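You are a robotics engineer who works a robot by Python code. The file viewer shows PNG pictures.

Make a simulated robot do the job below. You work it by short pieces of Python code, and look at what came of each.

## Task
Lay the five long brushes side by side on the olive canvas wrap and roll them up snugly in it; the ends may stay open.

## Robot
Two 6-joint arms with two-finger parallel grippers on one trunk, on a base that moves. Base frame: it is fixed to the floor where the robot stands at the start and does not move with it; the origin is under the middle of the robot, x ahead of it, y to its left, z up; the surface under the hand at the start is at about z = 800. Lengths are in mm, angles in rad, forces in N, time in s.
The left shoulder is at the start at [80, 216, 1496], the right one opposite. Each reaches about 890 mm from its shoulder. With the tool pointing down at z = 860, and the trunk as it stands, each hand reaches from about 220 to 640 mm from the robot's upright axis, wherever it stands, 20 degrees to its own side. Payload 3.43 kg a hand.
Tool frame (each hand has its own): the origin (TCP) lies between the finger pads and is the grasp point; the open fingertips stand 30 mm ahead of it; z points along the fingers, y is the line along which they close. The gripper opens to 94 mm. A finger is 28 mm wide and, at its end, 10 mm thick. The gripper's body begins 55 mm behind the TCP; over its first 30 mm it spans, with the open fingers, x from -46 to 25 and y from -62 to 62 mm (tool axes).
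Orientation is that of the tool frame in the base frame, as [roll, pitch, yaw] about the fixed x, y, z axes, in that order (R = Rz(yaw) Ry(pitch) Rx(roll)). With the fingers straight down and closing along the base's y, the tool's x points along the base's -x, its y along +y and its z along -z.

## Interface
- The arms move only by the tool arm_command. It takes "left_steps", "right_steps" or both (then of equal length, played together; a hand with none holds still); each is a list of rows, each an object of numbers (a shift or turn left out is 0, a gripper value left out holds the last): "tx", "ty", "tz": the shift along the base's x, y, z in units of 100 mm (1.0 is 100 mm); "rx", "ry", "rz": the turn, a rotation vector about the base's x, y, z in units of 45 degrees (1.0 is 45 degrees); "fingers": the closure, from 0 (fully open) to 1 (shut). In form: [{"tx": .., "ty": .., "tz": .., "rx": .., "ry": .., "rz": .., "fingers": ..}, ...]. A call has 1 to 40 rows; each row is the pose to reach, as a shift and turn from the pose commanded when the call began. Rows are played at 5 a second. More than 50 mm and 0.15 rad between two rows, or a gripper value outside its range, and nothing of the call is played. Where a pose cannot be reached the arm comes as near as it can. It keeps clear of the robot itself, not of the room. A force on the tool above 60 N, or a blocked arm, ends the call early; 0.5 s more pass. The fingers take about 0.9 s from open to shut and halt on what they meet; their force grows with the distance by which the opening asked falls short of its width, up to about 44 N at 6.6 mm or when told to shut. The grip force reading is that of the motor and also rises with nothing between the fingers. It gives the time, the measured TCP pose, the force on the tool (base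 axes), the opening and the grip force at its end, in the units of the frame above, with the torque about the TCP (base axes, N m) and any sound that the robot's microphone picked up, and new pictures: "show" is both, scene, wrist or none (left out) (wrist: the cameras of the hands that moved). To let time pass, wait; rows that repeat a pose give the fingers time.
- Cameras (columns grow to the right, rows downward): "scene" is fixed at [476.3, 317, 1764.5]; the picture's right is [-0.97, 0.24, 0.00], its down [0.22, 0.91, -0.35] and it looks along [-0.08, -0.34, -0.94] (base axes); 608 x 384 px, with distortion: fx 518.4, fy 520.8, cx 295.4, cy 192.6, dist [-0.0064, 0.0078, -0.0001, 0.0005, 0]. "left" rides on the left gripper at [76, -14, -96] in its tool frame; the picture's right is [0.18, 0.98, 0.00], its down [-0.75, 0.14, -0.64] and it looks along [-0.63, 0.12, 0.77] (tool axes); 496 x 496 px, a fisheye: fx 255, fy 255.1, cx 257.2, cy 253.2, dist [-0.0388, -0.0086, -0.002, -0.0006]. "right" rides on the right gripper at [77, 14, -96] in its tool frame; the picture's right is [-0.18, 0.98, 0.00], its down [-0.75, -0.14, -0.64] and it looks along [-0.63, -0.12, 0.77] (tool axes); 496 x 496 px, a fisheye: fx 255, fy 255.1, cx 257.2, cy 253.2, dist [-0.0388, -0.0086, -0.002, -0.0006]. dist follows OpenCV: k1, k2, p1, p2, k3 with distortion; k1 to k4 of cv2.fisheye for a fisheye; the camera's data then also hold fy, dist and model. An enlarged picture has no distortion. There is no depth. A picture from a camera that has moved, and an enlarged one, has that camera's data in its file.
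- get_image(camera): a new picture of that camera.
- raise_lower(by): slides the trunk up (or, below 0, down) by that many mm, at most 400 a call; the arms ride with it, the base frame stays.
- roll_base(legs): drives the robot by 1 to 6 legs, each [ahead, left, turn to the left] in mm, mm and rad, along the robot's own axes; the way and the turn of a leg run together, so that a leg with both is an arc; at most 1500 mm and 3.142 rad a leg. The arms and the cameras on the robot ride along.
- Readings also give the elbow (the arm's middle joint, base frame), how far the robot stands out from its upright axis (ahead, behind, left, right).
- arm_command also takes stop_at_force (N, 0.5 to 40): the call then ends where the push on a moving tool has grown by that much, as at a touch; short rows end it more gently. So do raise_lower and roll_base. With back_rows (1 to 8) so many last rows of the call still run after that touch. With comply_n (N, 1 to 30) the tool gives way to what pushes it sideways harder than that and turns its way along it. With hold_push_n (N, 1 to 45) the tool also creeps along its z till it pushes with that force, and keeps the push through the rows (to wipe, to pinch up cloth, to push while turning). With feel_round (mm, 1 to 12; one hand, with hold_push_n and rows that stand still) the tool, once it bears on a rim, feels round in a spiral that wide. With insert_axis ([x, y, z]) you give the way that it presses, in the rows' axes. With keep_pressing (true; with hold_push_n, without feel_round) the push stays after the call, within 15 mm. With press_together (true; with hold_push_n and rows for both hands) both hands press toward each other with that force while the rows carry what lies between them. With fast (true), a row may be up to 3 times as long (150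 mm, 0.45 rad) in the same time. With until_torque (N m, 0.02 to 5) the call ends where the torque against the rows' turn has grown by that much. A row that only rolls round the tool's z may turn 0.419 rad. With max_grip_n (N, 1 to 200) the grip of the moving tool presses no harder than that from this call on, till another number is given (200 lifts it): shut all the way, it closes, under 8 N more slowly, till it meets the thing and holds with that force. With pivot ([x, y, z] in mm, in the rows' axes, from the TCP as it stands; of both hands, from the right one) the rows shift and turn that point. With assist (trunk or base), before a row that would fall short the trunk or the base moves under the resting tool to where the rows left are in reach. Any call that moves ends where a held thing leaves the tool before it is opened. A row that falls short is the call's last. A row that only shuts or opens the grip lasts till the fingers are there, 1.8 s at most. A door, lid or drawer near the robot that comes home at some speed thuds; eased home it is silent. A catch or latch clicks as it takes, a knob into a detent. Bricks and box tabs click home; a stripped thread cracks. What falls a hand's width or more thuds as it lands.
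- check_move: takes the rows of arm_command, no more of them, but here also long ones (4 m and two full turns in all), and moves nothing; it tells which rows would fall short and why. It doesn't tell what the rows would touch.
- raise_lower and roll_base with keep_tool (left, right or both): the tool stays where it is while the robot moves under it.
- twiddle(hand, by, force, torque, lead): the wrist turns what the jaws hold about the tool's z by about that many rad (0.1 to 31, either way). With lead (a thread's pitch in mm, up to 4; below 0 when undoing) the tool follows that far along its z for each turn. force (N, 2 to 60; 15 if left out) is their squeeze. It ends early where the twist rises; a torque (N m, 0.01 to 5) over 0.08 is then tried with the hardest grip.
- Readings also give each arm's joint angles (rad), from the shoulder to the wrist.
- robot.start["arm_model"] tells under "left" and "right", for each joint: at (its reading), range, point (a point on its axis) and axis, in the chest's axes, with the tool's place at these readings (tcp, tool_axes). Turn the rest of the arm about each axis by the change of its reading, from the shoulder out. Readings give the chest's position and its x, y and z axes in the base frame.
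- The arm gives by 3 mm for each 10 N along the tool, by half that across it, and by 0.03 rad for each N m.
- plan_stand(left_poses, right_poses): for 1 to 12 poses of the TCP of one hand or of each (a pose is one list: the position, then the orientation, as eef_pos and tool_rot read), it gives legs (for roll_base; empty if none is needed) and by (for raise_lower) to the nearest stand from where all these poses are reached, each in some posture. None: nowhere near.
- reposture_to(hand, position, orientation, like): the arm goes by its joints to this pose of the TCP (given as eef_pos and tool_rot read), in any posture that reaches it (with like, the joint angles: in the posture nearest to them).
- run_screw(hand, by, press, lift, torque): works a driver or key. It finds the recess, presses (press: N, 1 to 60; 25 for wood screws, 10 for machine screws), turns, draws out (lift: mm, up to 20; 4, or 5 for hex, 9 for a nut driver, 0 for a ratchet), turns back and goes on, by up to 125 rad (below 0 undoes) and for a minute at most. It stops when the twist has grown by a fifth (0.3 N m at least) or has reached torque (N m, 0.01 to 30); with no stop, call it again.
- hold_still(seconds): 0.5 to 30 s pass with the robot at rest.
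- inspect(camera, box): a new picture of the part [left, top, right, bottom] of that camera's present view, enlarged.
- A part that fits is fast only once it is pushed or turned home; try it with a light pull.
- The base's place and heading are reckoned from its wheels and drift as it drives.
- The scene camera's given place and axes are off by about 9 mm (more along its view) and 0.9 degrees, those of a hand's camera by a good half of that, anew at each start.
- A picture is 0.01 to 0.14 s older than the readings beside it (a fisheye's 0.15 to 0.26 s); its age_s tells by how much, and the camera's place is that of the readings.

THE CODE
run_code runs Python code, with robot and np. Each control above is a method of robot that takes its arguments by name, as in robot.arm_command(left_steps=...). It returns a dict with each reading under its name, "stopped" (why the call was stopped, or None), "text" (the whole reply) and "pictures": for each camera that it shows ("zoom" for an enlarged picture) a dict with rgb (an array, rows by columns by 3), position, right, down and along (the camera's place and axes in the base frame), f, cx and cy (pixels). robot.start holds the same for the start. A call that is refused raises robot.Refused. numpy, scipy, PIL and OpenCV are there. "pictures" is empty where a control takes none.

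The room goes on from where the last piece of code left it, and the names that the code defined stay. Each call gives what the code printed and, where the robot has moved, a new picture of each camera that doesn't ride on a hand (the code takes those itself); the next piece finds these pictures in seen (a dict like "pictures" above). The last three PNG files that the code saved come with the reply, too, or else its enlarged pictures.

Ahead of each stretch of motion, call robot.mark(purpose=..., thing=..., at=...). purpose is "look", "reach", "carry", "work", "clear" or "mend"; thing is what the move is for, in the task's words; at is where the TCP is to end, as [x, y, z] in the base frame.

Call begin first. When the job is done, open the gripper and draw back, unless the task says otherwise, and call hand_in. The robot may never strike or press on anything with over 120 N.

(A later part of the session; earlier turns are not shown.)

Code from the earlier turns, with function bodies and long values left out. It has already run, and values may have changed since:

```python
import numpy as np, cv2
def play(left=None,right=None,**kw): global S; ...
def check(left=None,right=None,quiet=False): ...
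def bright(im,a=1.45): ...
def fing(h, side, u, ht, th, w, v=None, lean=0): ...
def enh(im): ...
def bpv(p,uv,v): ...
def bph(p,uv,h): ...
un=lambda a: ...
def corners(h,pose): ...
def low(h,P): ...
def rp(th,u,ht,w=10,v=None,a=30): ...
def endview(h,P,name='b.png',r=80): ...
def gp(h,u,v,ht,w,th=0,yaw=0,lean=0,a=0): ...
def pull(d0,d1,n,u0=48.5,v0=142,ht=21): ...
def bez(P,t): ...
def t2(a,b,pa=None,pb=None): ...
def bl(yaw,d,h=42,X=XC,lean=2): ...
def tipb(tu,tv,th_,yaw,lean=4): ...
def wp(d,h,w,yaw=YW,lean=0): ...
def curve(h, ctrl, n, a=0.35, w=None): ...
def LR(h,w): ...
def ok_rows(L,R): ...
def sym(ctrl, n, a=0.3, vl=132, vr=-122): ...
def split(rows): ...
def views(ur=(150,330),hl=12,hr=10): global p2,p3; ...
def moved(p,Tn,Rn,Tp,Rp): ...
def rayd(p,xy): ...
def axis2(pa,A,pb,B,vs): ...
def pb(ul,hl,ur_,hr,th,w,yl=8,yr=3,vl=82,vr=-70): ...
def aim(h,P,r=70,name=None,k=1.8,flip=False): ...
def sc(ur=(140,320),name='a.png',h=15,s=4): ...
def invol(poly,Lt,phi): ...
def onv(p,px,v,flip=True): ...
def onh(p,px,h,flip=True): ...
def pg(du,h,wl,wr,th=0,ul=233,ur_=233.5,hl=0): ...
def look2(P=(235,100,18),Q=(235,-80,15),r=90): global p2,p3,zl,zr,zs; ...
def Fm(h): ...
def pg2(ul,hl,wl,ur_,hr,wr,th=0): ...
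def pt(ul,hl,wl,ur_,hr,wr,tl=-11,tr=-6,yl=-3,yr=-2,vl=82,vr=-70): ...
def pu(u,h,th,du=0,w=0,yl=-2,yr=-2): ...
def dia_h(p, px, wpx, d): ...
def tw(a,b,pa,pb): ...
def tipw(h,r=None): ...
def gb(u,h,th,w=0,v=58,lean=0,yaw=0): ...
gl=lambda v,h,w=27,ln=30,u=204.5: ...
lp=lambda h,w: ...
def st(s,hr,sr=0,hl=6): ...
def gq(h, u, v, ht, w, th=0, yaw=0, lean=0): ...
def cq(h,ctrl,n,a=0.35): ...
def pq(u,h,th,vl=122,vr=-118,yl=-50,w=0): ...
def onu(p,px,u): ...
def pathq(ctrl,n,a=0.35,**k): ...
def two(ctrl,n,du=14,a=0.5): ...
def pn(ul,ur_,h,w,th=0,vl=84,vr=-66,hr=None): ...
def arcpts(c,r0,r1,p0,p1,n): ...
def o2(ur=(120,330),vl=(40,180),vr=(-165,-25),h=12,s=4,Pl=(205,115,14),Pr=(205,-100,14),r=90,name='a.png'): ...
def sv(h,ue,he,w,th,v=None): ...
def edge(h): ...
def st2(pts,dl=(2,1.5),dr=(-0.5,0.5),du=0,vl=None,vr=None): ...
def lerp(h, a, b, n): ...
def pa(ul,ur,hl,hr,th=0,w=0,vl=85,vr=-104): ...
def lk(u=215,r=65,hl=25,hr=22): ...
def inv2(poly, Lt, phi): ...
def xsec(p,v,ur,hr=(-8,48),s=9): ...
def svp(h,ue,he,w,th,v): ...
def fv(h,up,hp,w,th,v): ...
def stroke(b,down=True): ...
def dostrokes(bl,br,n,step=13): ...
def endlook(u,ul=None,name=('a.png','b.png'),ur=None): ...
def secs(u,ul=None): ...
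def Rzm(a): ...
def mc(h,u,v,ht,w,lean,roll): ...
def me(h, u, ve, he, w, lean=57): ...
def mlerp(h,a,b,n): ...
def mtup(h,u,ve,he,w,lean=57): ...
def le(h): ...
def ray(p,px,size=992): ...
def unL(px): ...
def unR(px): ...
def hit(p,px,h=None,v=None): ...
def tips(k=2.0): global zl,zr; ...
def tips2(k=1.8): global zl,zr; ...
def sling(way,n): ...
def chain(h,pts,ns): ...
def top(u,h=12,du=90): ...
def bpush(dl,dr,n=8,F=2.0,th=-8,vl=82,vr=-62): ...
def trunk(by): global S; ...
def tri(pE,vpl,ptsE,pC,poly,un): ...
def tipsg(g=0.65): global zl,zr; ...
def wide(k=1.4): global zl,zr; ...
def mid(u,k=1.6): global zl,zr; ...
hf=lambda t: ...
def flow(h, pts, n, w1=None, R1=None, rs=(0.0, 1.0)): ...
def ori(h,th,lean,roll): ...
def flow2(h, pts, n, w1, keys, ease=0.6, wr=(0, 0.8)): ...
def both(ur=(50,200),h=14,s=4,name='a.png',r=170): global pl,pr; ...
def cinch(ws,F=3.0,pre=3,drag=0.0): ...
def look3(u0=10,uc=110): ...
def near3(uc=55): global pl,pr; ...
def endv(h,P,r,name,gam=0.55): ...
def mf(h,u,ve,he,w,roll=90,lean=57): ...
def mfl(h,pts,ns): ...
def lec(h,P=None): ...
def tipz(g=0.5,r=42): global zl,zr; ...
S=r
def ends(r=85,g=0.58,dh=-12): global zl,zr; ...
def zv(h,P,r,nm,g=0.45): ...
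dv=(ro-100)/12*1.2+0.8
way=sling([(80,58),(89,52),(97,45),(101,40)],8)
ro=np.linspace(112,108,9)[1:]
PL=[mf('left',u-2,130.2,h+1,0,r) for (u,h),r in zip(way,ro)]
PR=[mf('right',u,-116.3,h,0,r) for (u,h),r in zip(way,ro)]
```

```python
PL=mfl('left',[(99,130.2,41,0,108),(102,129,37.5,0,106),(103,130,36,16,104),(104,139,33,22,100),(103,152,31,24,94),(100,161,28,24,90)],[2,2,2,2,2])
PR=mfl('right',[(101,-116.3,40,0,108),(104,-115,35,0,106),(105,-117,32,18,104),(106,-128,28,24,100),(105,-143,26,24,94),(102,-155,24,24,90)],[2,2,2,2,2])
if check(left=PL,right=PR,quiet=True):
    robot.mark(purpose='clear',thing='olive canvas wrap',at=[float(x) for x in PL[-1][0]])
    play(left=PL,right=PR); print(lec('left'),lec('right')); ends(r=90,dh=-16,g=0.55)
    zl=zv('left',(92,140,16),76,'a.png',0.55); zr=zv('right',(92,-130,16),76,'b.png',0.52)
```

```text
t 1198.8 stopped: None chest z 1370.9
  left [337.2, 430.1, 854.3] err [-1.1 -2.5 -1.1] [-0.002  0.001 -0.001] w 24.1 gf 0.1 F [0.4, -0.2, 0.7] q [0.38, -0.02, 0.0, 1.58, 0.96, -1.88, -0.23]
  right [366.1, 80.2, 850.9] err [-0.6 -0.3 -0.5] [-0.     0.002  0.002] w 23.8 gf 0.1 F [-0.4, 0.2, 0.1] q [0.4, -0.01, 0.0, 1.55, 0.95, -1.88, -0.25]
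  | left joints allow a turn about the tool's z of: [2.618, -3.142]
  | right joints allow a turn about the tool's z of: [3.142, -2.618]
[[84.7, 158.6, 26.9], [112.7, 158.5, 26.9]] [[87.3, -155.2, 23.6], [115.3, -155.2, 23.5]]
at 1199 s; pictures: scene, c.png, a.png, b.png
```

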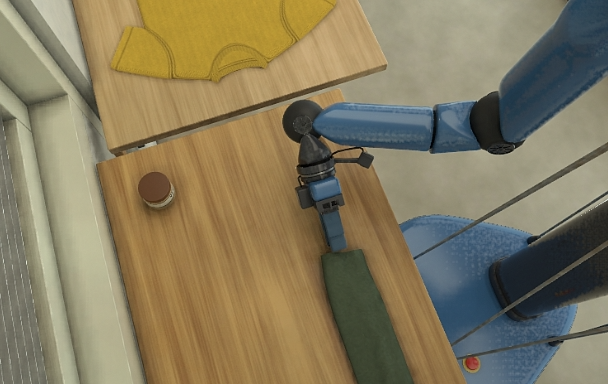

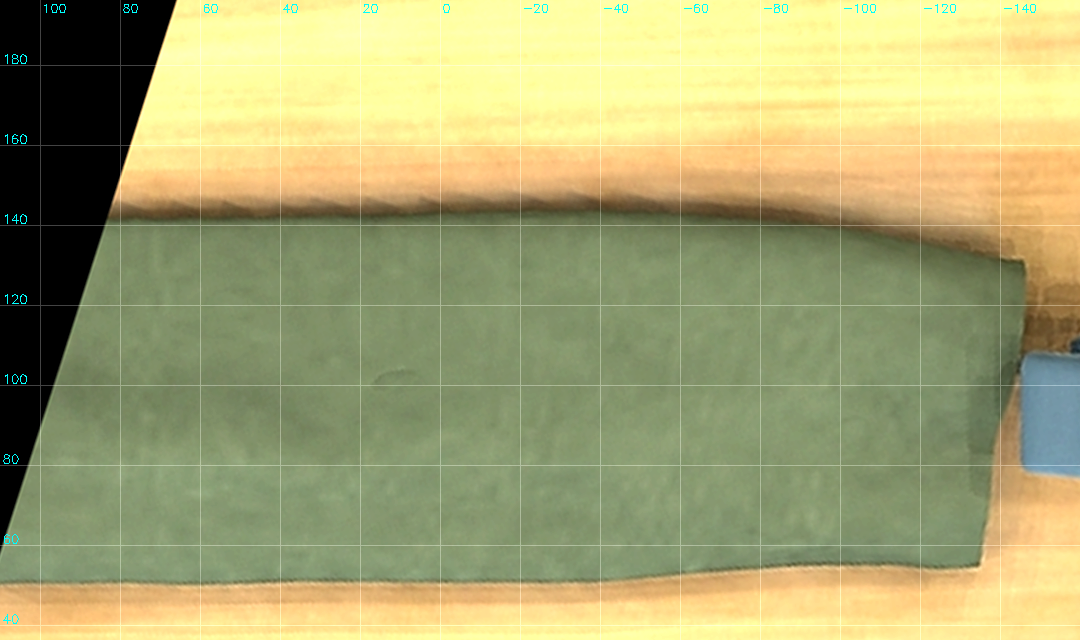

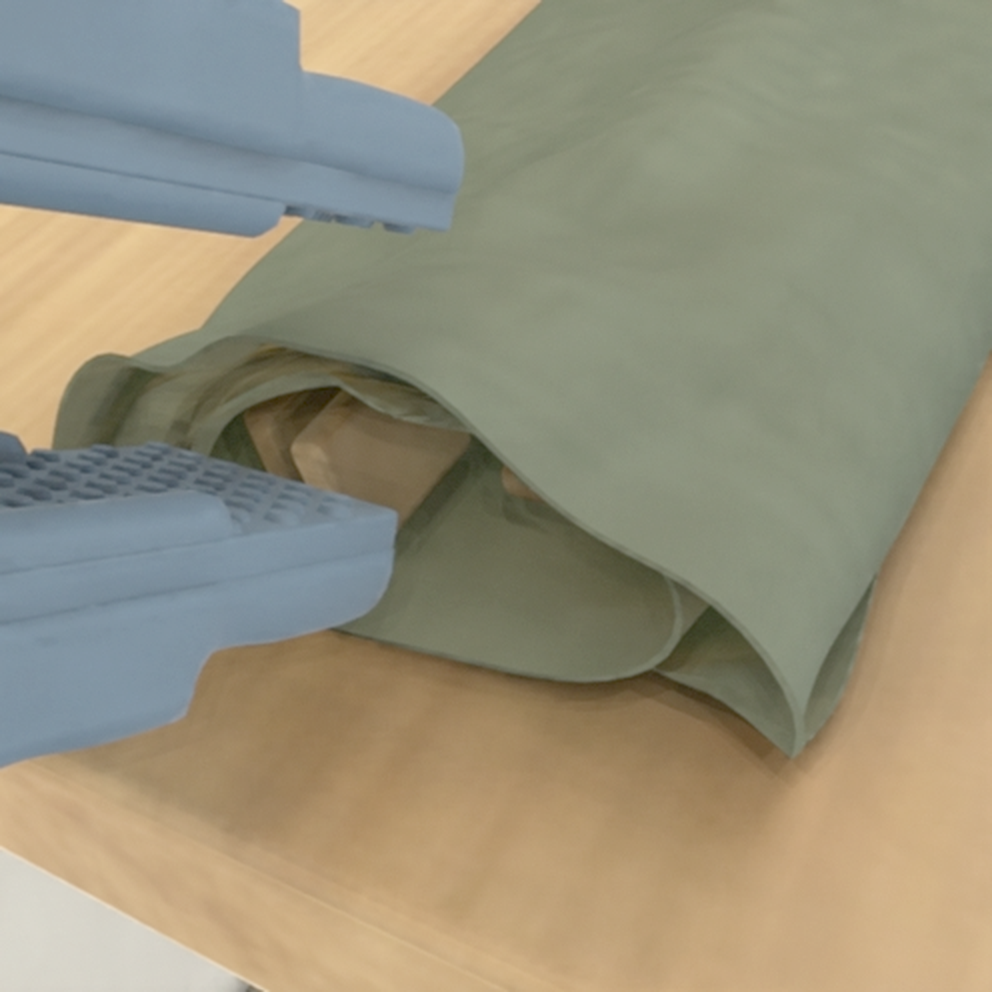

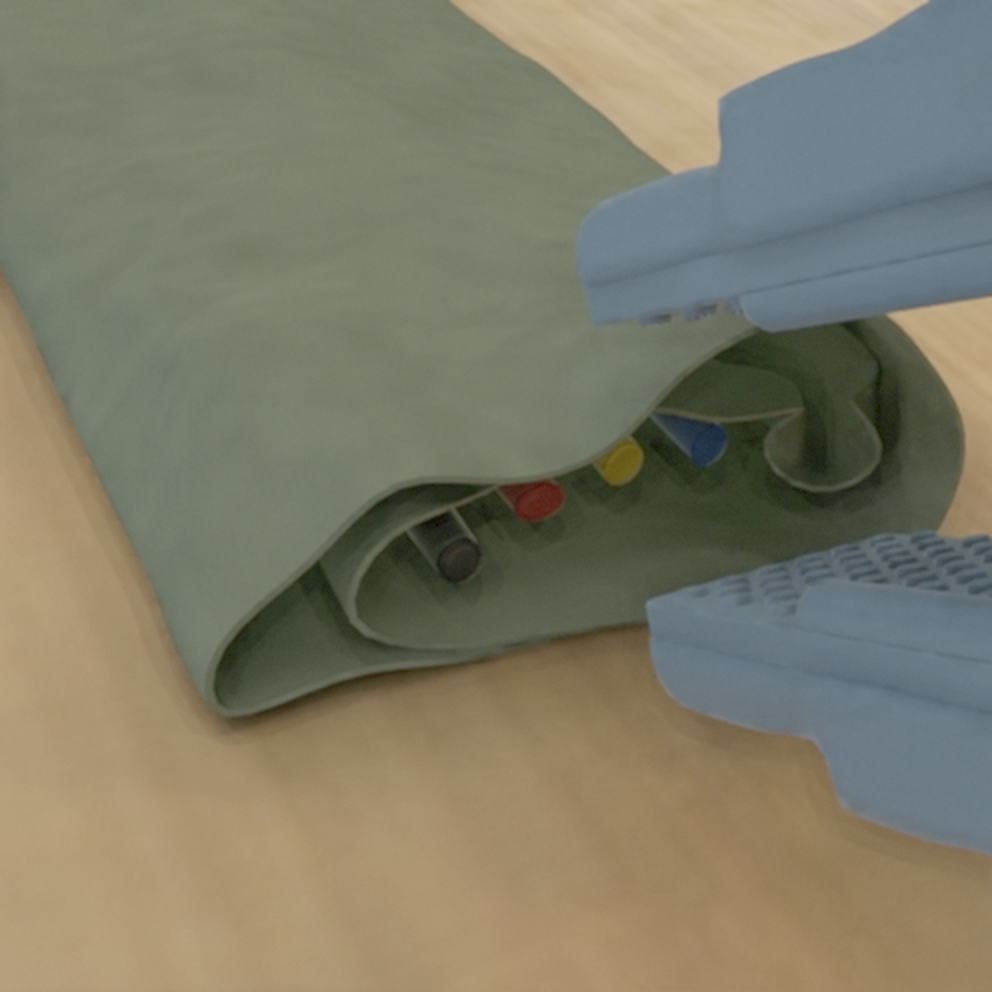

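```python
for nm,px in (('nose',(57,420)),('outer',(100,355)),('outer dip',(160,370)),('outer apex',(250,338)),('outer',(400,375)),('outer',(530,485)),('outer',(690,585)),('tip',(793,755)),('in far',(210,445)),('in top',(260,402)),('in apex',(335,387)),('in sag',(420,420)),('in near',(680,610)),('yellow',(295,455)),('blue',(245,420)),('red',(505,480))):
    print('L',nm,[hit(zl,unL(px),v=v).tolist() for v in (136,141,146,151)])
for nm,px in (('in bottom',(580,682)),('in bottom',(350,632)),('tip',(793,755)),('ear',(873,585))):
    print('L',nm,hit(zl,unL(px),h=2))
for nm,px in (('outer near',(213,680)),('outer',(400,482)),('outer dip',(560,472)),('outer',(750,328)),('outer',(880,318)),('nose',(962,440)),('in near',(355,600)),('in top',(480,493)),('flap',(700,415)),('curl',(820,490)),('black',(458,560)),('red',(540,500)),('blue',(707,443))):
    print('R',nm,[hit(zr,unR(px),v=v).tolist() for v in (-126,-134,-142)])
```

```text
L nose [[154.9, 136.0, 3.4], [148.9, 141.0, 8.4], [142.9, 146.0, 13.5], [136.8, 151.0, 18.6]]
L outer [[142.6, 136.0, 17.3], [137.1, 141.0, 21.7], [131.7, 146.0, 26.2], [126.2, 151.0, 30.6]]
L outer dip [[132.4, 136.0, 17.3], [127.5, 141.0, 21.7], [122.5, 146.0, 26.2], [117.5, 151.0, 30.6]]
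L outer apex [[116.8, 136.0, 25.6], [112.5, 141.0, 29.6], [108.3, 146.0, 33.6], [104.0, 151.0, 37.7]]
L outer [[97.1, 136.0, 25.0], [93.7, 141.0, 29.1], [90.4, 146.0, 33.1], [87.1, 151.0, 37.2]]
L outer [[82.9, 136.0, 14.2], [80.2, 141.0, 18.7], [77.6, 146.0, 23.3], [74.9, 151.0, 27.9]]
L outer [[66.3, 136.0, 6.4], [64.4, 141.0, 11.3], [62.5, 146.0, 16.3], [60.6, 151.0, 21.2]]
L tip [[55.8, 136.0, -13.4], [54.4, 141.0, -7.5], [53.0, 146.0, -1.7], [51.6, 151.0, 4.2]]
L in far [[126.9, 136.0, 6.9], [122.2, 141.0, 11.8], [117.5, 146.0, 16.7], [112.8, 151.0, 21.6]]
L in top [[117.2, 136.0, 16.2], [113.0, 141.0, 20.7], [108.7, 146.0, 25.2], [104.4, 151.0, 29.6]]
L in apex [[105.9, 136.0, 21.2], [102.1, 141.0, 25.5], [98.4, 146.0, 29.7], [94.7, 151.0, 34.0]]
L in sag [[95.3, 136.0, 19.4], [92.1, 141.0, 23.7], [88.8, 146.0, 28.1], [85.6, 151.0, 32.4]]
L in near [[67.3, 136.0, 2.5], [65.3, 141.0, 7.6], [63.4, 146.0, 12.7], [61.5, 151.0, 17.9]]
L yellow [[113.5, 136.0, 9.2], [109.4, 141.0, 14.0], [105.3, 146.0, 18.8], [101.2, 151.0, 23.6]]
L blue [[120.2, 136.0, 12.7], [115.8, 141.0, 17.3], [111.4, 146.0, 22.0], [107.0, 151.0, 26.6]]
L red [[85.8, 136.0, 14.0], [83.0, 141.0, 18.5], [80.1, 146.0, 23.1], [77.3, 151.0, 27.7]]
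L in bottom [ 72.2 149.2   2. ]
L in bottom [ 96.6 153.2   2. ]
L tip [ 52.1 149.1   2. ]
L ear [ 52.3 124.3   2. ]
R outer near [[56.8, -126.0, -1.4], [55.5, -134.0, 5.9], [54.2, -142.0, 13.1]]
R outer [[75.2, -126.0, 18.4], [72.7, -134.0, 24.3], [70.1, -142.0, 30.2]]
R outer dip [[92.1, -126.0, 15.7], [88.4, -134.0, 21.8], [84.6, -142.0, 27.8]]
R outer [[113.9, -126.0, 30.5], [108.6, -134.0, 35.6], [103.4, -142.0, 40.6]]
R outer [[132.2, -126.0, 29.3], [125.7, -134.0, 34.4], [119.2, -142.0, 39.5]]
R nose [[150.7, -126.0, 7.4], [143.0, -134.0, 14.0], [135.2, -142.0, 20.6]]
R in near [[70.5, -126.0, 4.6], [68.2, -134.0, 11.4], [66.0, -142.0, 18.2]]
R in top [[83.3, -126.0, 15.0], [80.2, -134.0, 21.2], [77.1, -142.0, 27.3]]
R flap [[108.7, -126.0, 19.8], [103.8, -134.0, 25.6], [98.9, -142.0, 31.4]]
R curl [[127.8, -126.0, 4.5], [121.6, -134.0, 11.3], [115.4, -142.0, 18.1]]
R black [[81.1, -126.0, 6.7], [78.1, -134.0, 13.4], [75.1, -142.0, 20.1]]
R red [[90.0, -126.0, 12.5], [86.4, -134.0, 18.7], [82.8, -142.0, 25.0]]
R blue [[110.1, -126.0, 15.6], [105.1, -134.0, 21.7], [100.1, -142.0, 27.8]]
at 1199 s; pictures: none, as the robot has not moved
```

```python
zl0=zl
PL=mfl('left',[(100,161,28,24,90),(112,159,27,24,98),(120,154,26,24,103)],[2,3])
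PR=mfl('right',[(102,-155,24,24,90),(110,-151,29,24,92),(114,-143,31,24,94)],[2,3])
if check(left=PL,right=PR,quiet=True):
    robot.mark(purpose='reach',thing='olive canvas wrap',at=[float(x) for x in PL[-1][0]])
    play(left=PL,right=PR); print(lec('left'),lec('right'))
    zl=zv('left',(116,143,22),52,'a.png',0.55); zr=zv('right',(112,-135,28),52,'b.png',0.52)
```

```text
t 1200.3 stopped: None chest z 1370.9
  left [358.7, 427.8, 851.5] err [-2.7  0.3 -1.6] [-0.007 -0.002  0.002] w 24.1 gf 0.0 F [-0.2, -0.3, 0.2] q [0.35, 0.03, 0.0, 1.51, 0.97, -1.84, 0.0]
  right [378.5, 91.9, 857.7] err [-0.1 -1.5 -0.7] [ 0.01  -0.001  0.002] w 23.8 gf 0.1 F [-0.3, -0.7, 0.1] q [0.36, 0.01, 0.0, 1.54, 0.97, -1.86, -0.14]
  | left joints allow a turn about the tool's z of: [2.967, -2.967]
  | right joints allow a turn about the tool's z of: [3.142, -2.793]
[[103.8, 152.6, 27.1], [131.0, 156.0, 21.8]] [[99.8, -143.7, 31.4], [127.7, -144.7, 29.8]]
at 1200 s; pictures: scene, a.png, b.png
```

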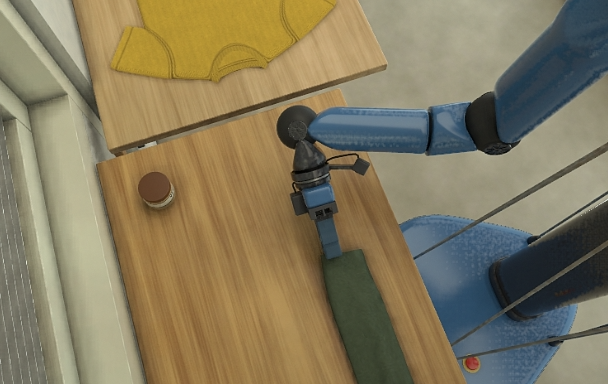

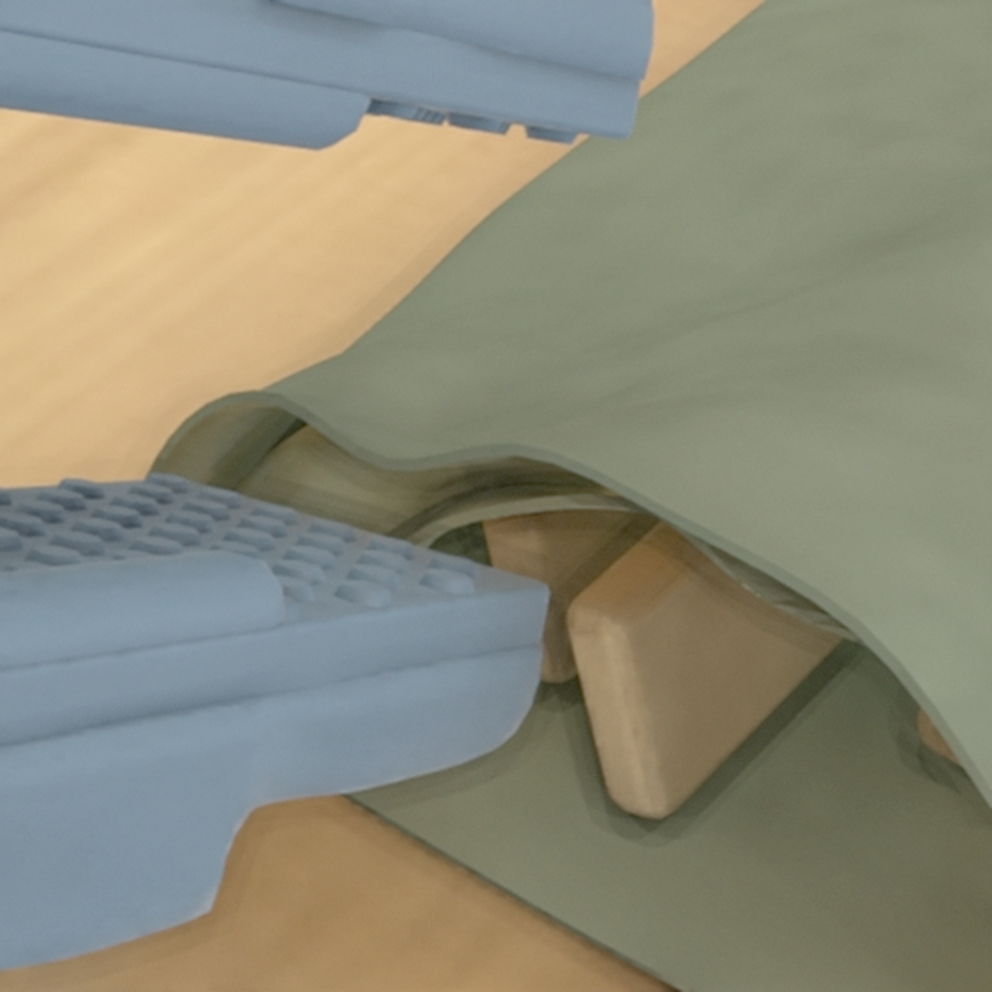

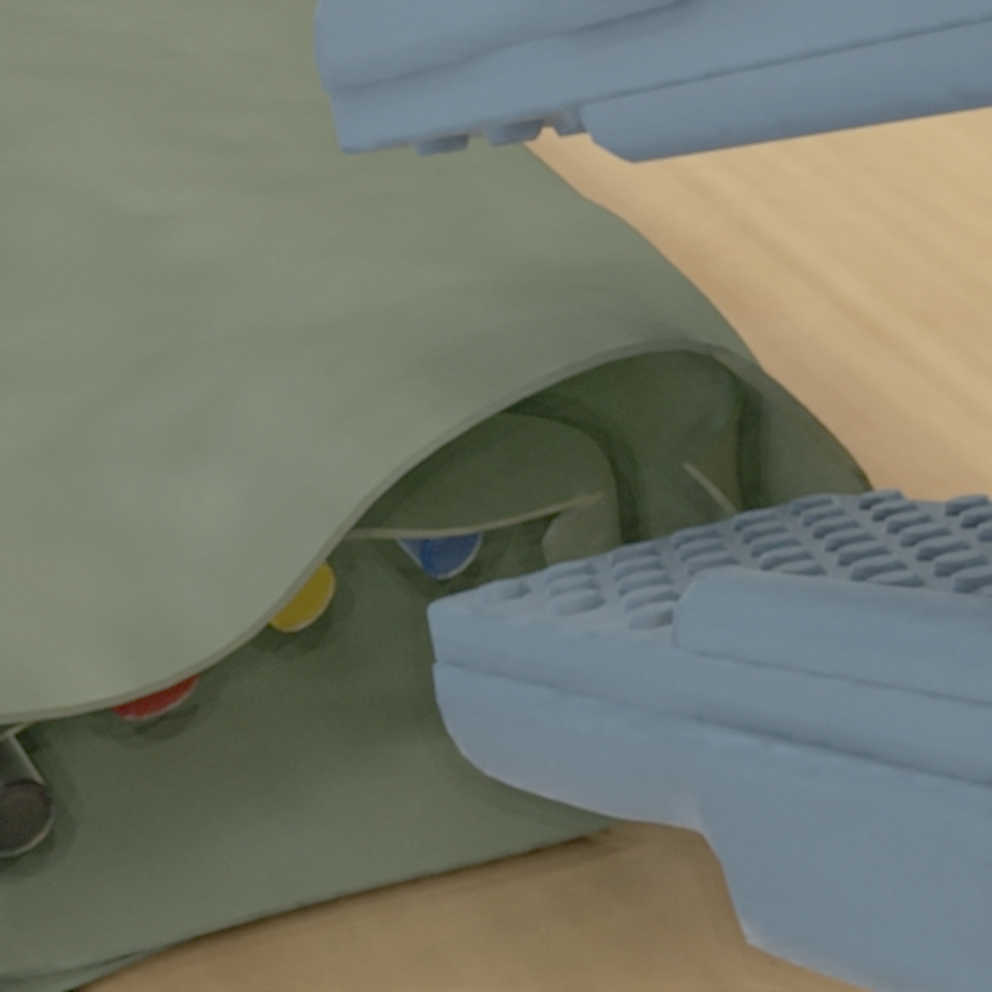

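```python
def tri2(p1,a,p2,b):
    o1,d1=ray(p1,a); o2,d2=ray(p2,b); A=np.stack([d1,-d2],1); t=np.linalg.lstsq(A,o2-o1,rcond=None)[0]
    P1=o1+t[0]*d1; P2=o2+t[1]*d2; return np.round((P1+P2)/2,1),round(float(np.linalg.norm(P1-P2)),1)
for nm,a,b in (('yellow top',(293,452),(570,610)),('blue top',(244,415),(484,522)),('outer dip',(160,370),(410,465)),('outer apex',(250,338),(520,448)),('outer far apex',(103,355),(250,395)),('flap',(255,405),(480,512))):
    print(nm,tri2(zl0,unL(a),zl,unL(b)))
print('yellow bottom',hit(zl,unL((655,820)),h=4),'blue bottom',hit(zl,unL((555,683)),h=4))
for nm,px in (('outer dip',(410,465)),('outer apex',(520,448)),('far apex',(250,395)),('nose',(150,475)),('flap',(480,512)),('flap',(410,540)),('flap',(600,502)),('outer',(640,503))):
    print(nm,[hit(zl,unL(px),v=v).tolist() for v in (136,141,146)])
```

```text
yellow top (array([106.8, 143.8,  17.5]), 0.8)
blue top (array([114.7, 142. ,  19.2]), 0.3)
outer dip (array([109.3, 157.9,  37.8]), 2.2)
outer apex (array([106.6, 148.9,  35.4]), 1.2)
outer far apex (array([124.6, 152.5,  31.7]), 0.6)
flap (array([115.7, 139.9,  18.3]), 1.4)
yellow bottom [ 98.7 144.    4. ] blue bottom [110.5 138.6   4. ]
outer dip [[125.5, 136.0, 13.7], [121.5, 141.0, 19.5], [117.5, 146.0, 25.4]]
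outer apex [[116.3, 136.0, 20.7], [112.8, 141.0, 26.1], [109.3, 146.0, 31.6]]
far apex [[140.9, 136.0, 11.8], [136.1, 141.0, 17.7], [131.2, 146.0, 23.7]]
nose [[152.8, 136.0, -3.4], [147.3, 141.0, 3.3], [141.9, 146.0, 10.1]]
flap [[119.3, 136.0, 12.9], [115.7, 141.0, 18.8], [112.0, 146.0, 24.7]]
flap [[125.4, 136.0, 6.4], [121.4, 141.0, 12.6], [117.5, 146.0, 18.8]]
flap [[109.8, 136.0, 19.7], [106.7, 141.0, 25.2], [103.5, 146.0, 30.7]]
outer [[106.9, 136.0, 21.4], [103.9, 141.0, 26.8], [100.9, 146.0, 32.2]]
at 1200 s; pictures: none, as the robot has not moved
```

```python
PL=mfl('left',[(120,154,26,24,103),(122.5,148,24.5,24,103),(122.5,142,24.8,24,103),(122.5,137,30,24,103)],[2,2,2])
PR=mfl('right',[(114,-143,31,24,94),(114.5,-136,30.5,24,94),(114.5,-130,30.5,24,94),(114.5,-127,32,24,94)],[2,2,2])
if check(left=PL,right=PR,quiet=True):
    play(left=PL,right=PR); print(lec('left'),lec('right')); tipz(r=52)
```

```text
t 1201.7 stopped: None chest z 1370.9
  left [362.8, 410.4, 856.6] err [-2.4 -0.3 -0.5] [-0.005 -0.002  0.002] w 24.1 gf 0.0 F [-0.8, 1.0, -0.4] q [0.3, 0.02, 0.0, 1.53, 0.98, -1.81, 0.04]
  right [376.3, 109.1, 857.1] err [-1.6 -0.3 -2.3] [ 0.01  -0.001  0.002] w 23.8 gf 0.1 F [-0.5, 0.5, 0.7] q [0.31, -0.0, 0.0, 1.56, 0.98, -1.83, -0.12]
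  | left joints allow a turn about the tool's z of: [2.967, -2.967]
  | right joints allow a turn about the tool's z of: [2.967, -2.793]
[[106.5, 135.0, 32.1], [133.8, 138.4, 26.9]] [[98.9, -126.4, 30.8], [126.8, -127.4, 29.2]]
at 1202 s; pictures: scene, a.png, b.png
```

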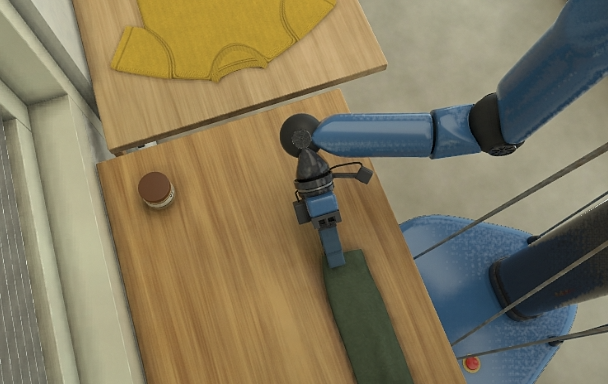

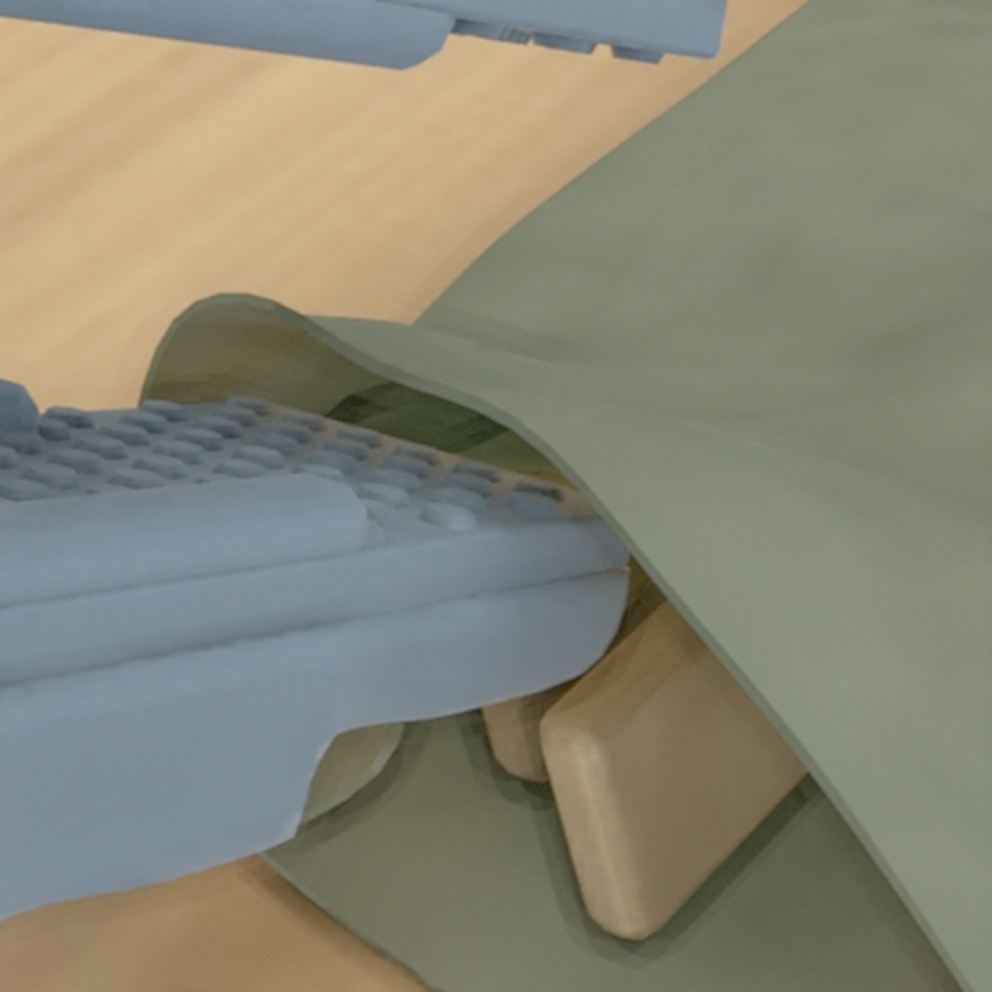

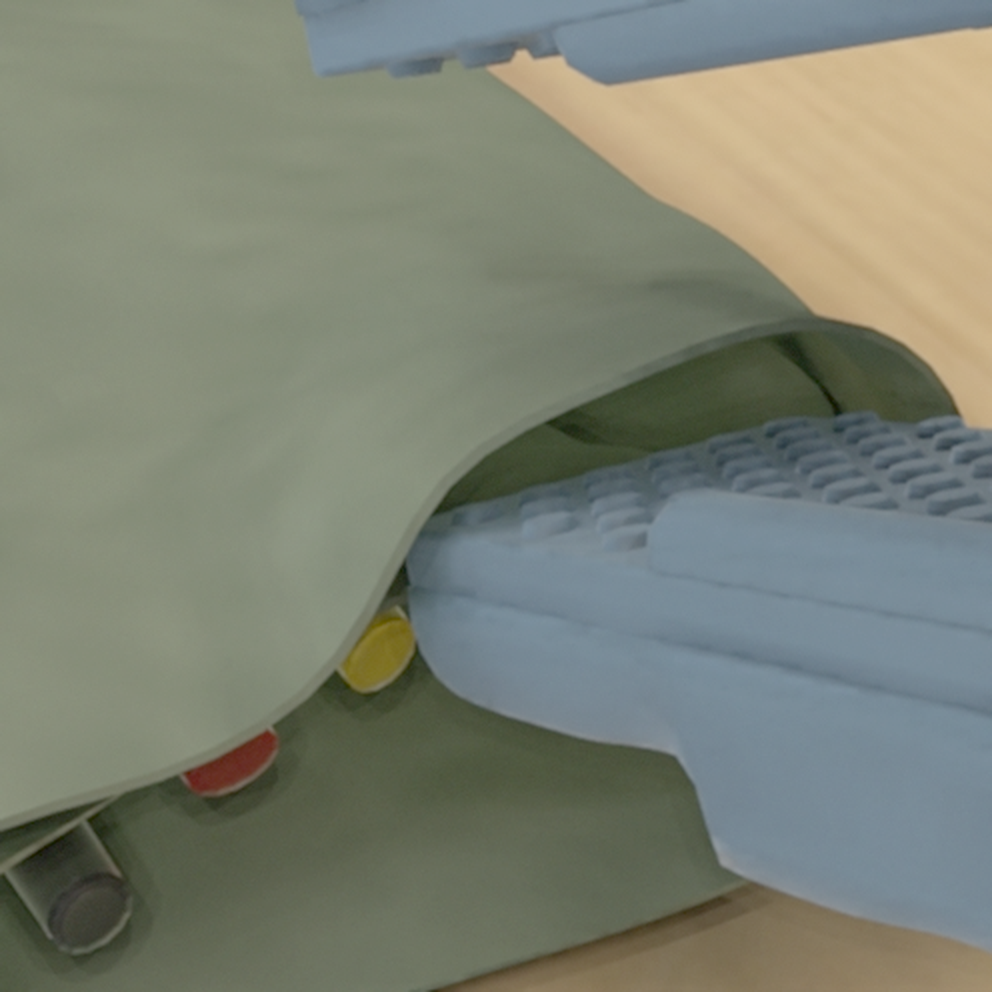

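```python
PL=mfl('left',[(122.5,137,30,24,103),(122.5,133.5,32,14,103),(122.5,133,33,0,103),(122.5,133,33,0,103)],[2,2,3])
PR=mfl('right',[(114.5,-127,32,24,94),(114.5,-125,33,14,94),(114.5,-124.5,34,0,94),(114.5,-124.5,34,0,94)],[2,2,3])
if check(left=PL,right=PR,quiet=True):
    play(left=PL,right=PR); print(lec('left'),lec('right'))
    if 1<S['left_grip_width']<4 and 1<S['right_grip_width']<4:
        wl=sling([(122.5,33),(116,43),(105,44),(95,39)],9); wr=sling([(114.5,34),(108,44),(96,44),(85,38)],9); t=np.linspace(0,1,10)[1:]
        PL=[mf('left',u,133+3.5*min(1,2*a),h,0,103-13*a) for (u,h),a in zip(wl,t)]; PR=[mf('right',u,-124.5-2.5*min(1,2*a),h,0,94-4*a) for (u,h),a in zip(wr,t)]
        robot.mark(purpose='work',thing='olive canvas wrap',at=[float(x) for x in PL[-1][0]])
        if check(left=PL,right=PR,quiet=True): play(left=PL,right=PR); print(lec('left'),lec('right'))
    ends(r=88,dh=-20,g=0.55)
```

```text
t 1203.5 stopped: None chest z 1370.9
  left [362.1, 411.1, 848.5] err [-0.2 -1.8 -1.8] [-0.006  0.004  0.   ] w 1.9 gf 44.0 F [0.4, -0.4, -0.8] q [0.3, 0.02, 0.0, 1.51, 0.97, -1.8, 0.03]
  right [376.9, 105.3, 851.0] err [-0.5 -0.  -0.3] [0.002 0.001 0.005] w 1.9 gf 26.6 F [-0.2, 0.3, 0.3] q [0.32, 0.0, 0.0, 1.53, 0.96, -1.82, -0.14]
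  | left joints allow a turn about the tool's z of: [2.967, -2.967]
  | right joints allow a turn about the tool's z of: [3.142, -2.793]
[[108.3, 129.9, 33.2], [135.5, 133.3, 27.8]] [[99.8, -124.5, 33.7], [127.8, -125.5, 32.1]]
t 1205.8 stopped: None chest z 1370.9
  left [333.2, 414.5, 854.9] err [-1.4  0.2 -1.4] [-0.006  0.002  0.001] w 1.9 gf 44.4 F [-0.3, 0.9, -0.2] q [0.34, -0.05, 0.0, 1.61, 0.97, -1.85, -0.2]
  right [349.6, 100.1, 852.9] err [ 1.4 -0.5 -2.4] [0.002 0.002 0.007] w 1.9 gf 26.2 F [-0.1, 0.3, 0.0] q [0.36, -0.07, 0.0, 1.62, 0.96, -1.86, -0.22]
  | left joints allow a turn about the tool's z of: [2.793, -3.142]
  | right joints allow a turn about the tool's z of: [3.142, -2.793]
[[79.6, 137.2, 36.9], [107.6, 137.2, 36.9]] [[72.2, -128.2, 34.8], [100.2, -128.0, 34.8]]
at 1206 s; pictures: scene, a.png, b.png, c.png
```

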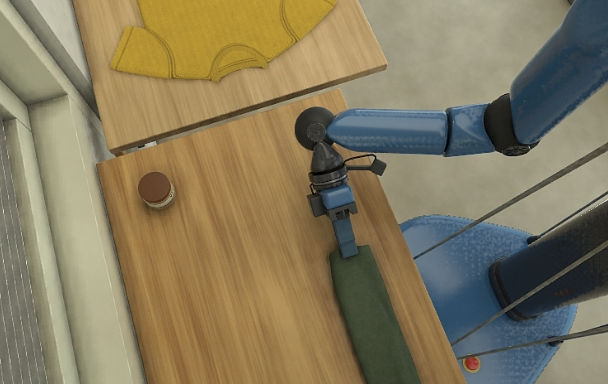

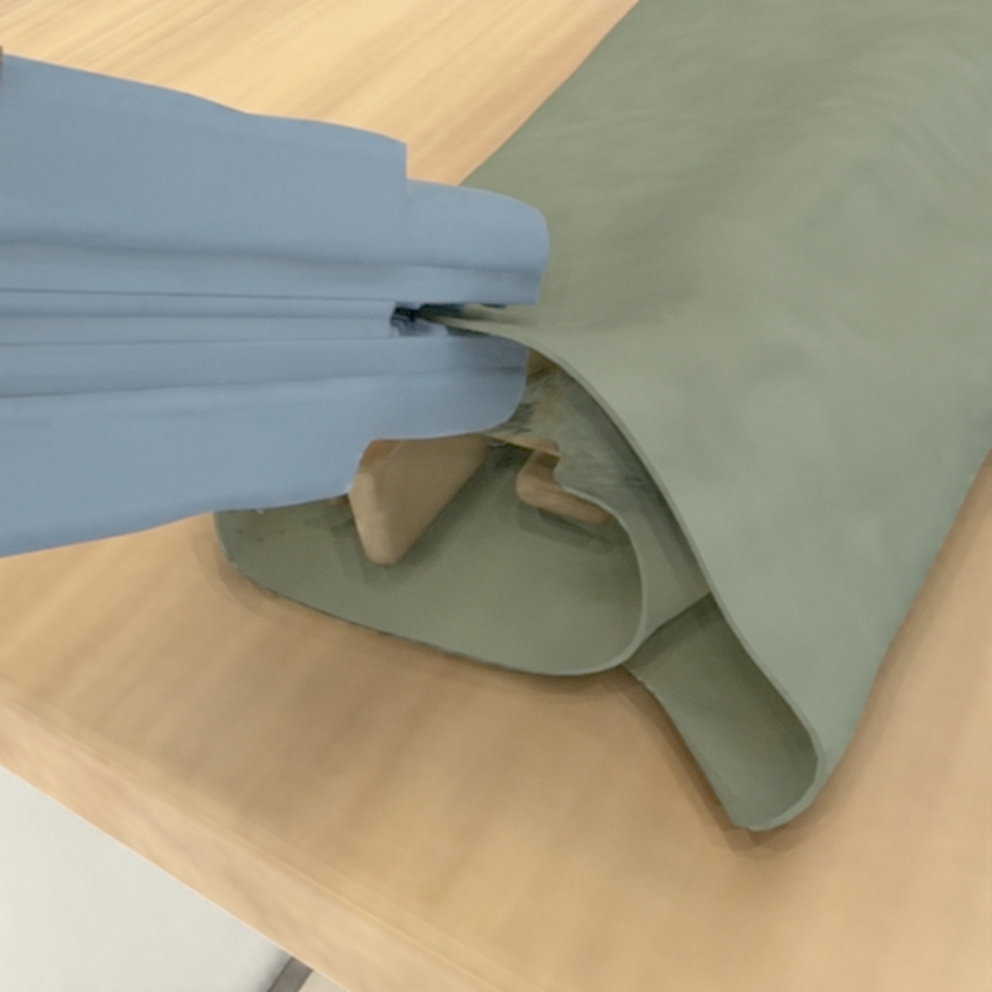

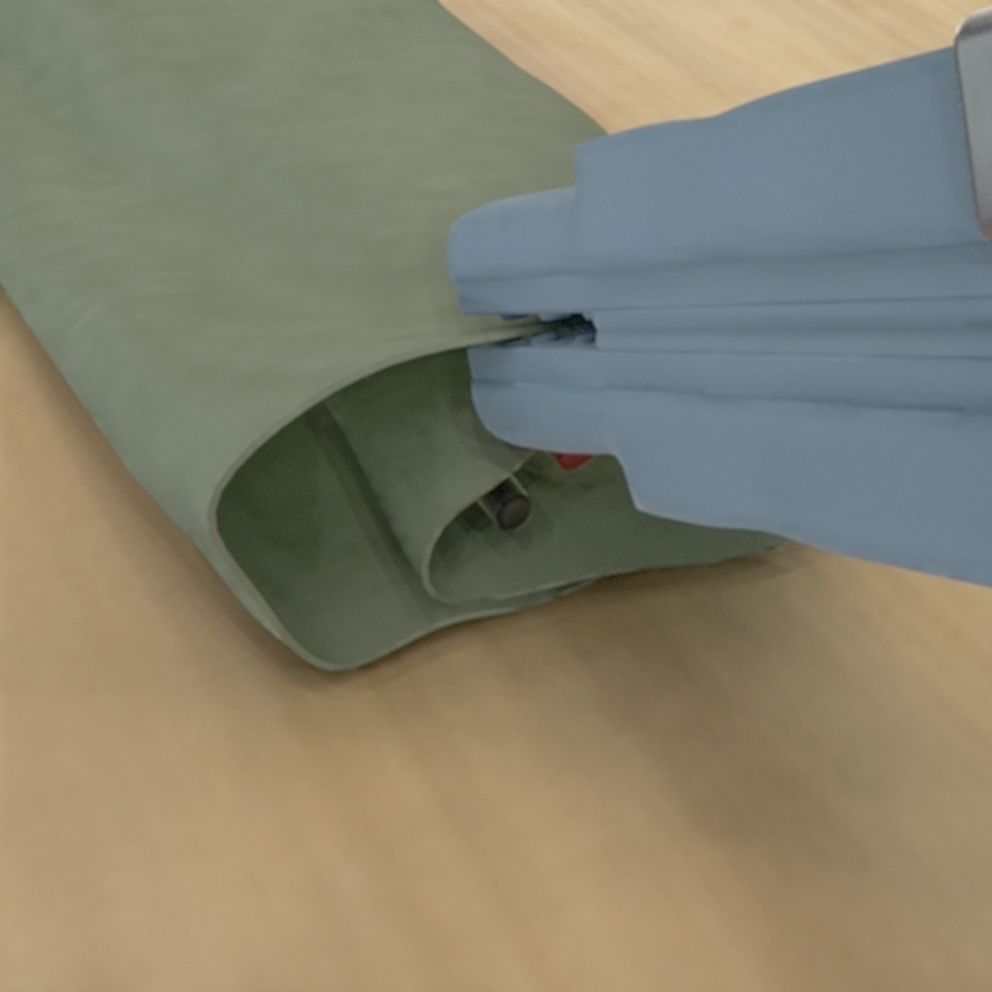

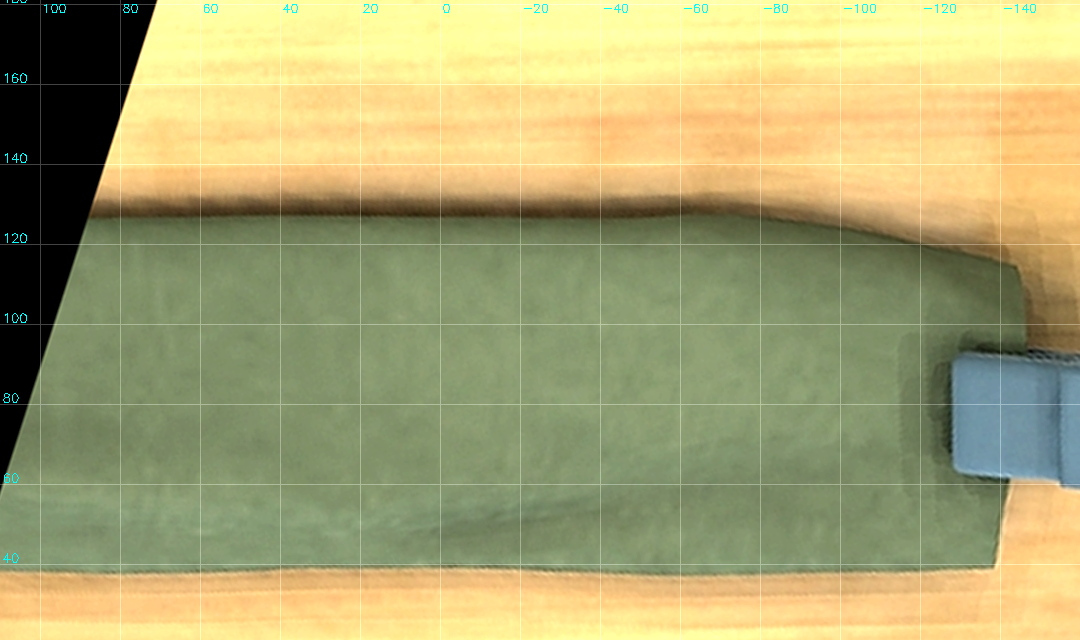

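```python
def meas(L=(),R=()):
    for nm,px,h in L: print('L',nm,hit(zl,unL(px),h=h))
    for nm,px,h in R: print('R',nm,hit(zr,unR(px),h=h))
meas((('in near',(643,600),10),('in bottom',(570,674),2),('yellow bottom',(385,563),4),('far',(215,525),10),('far bottom',(270,592),2),('outer tip',(755,830),1),('tail edge',(628,665),2)),
     (('in near',(427,572),9),('black',(512,512),9),('outer near',(213,520),22),('outer bottom',(335,668),1),('far bottom',(780,547),2),('tail',(590,582),2)))
```

```text
L in near [ 65.8 141.9  10. ]
L in bottom [ 71.6 148.9   2. ]
L yellow bottom [ 99.  145.6   4. ]
L far [118.9 154.4  10. ]
L far bottom [111.1 155.2   2. ]
L outer tip [ 48.1 156.7   1. ]
L tail edge [ 66.7 144.8   2. ]
R in near [  66.8 -134.1    9. ]
R black [  79.4 -129.3    9. ]
R outer near [  46.3 -131.    22. ]
R outer bottom [  56.1 -135.9    1. ]
R far bottom [ 111.7 -143.     2. ]
R tail [  86.2 -137.6    2. ]
at 1206 s; pictures: none, as the robot has not moved
```

```python
PL=mfl('left',[(95,136.5,39,0,90),(84,138.5,34,0,88),(82,138,32,0,88),(82,139,31,16,88),(82,148,28,22,88),(83,158,24,24,84)],[3,1,2,2,2])
PR=mfl('right',[(85,-127,38,0,90),(75,-128.5,32,0,88),(73,-128,29,0,88),(73,-129,27,16,88),(75,-140,23,22,88),(82,-151,20,24,84)],[3,1,2,2,2])
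if check(left=PL,right=PR,quiet=True):
    robot.mark(purpose='work',thing='olive canvas wrap',at=[float(x) for x in PL[3][0]])
    play(left=PL,right=PR); print(lec('left'),lec('right')); ends(r=90,dh=-16,g=0.55)
    zl=zv('left',(80,140,16),70,'a.png',0.55); zr=zv('right',(80,-130,16),70,'b.png',0.52)
```

```text
t 1208.5 stopped: None chest z 1370.9
  left [318.9, 426.5, 850.6] err [-1.4 -1.8 -0.7] [-0.007  0.002  0.002] w 27.2 gf 0.2 F [-0.2, -0.8, -0.1] q [0.4, -0.07, 0.0, 1.62, 0.96, -1.89, -0.35]
  right [345.6, 81.7, 845.4] err [ 0.4 -1.2 -1.9] [0.005 0.002 0.001] w 26.5 gf 0.0 F [-0.4, 0.1, -0.3] q [0.42, -0.06, 0.0, 1.59, 0.95, -1.89, -0.37]
  | left joints allow a turn about the tool's z of: [2.618, -3.316]
  | right joints allow a turn about the tool's z of: [3.316, -2.618]
[[67.7, 157.7, 20.8], [95.6, 156.2, 23.2]] [[68.4, -153.5, 15.9], [96.3, -151.9, 18.3]]
at 1208 s; pictures: scene, c.png, a.png, b.png
```

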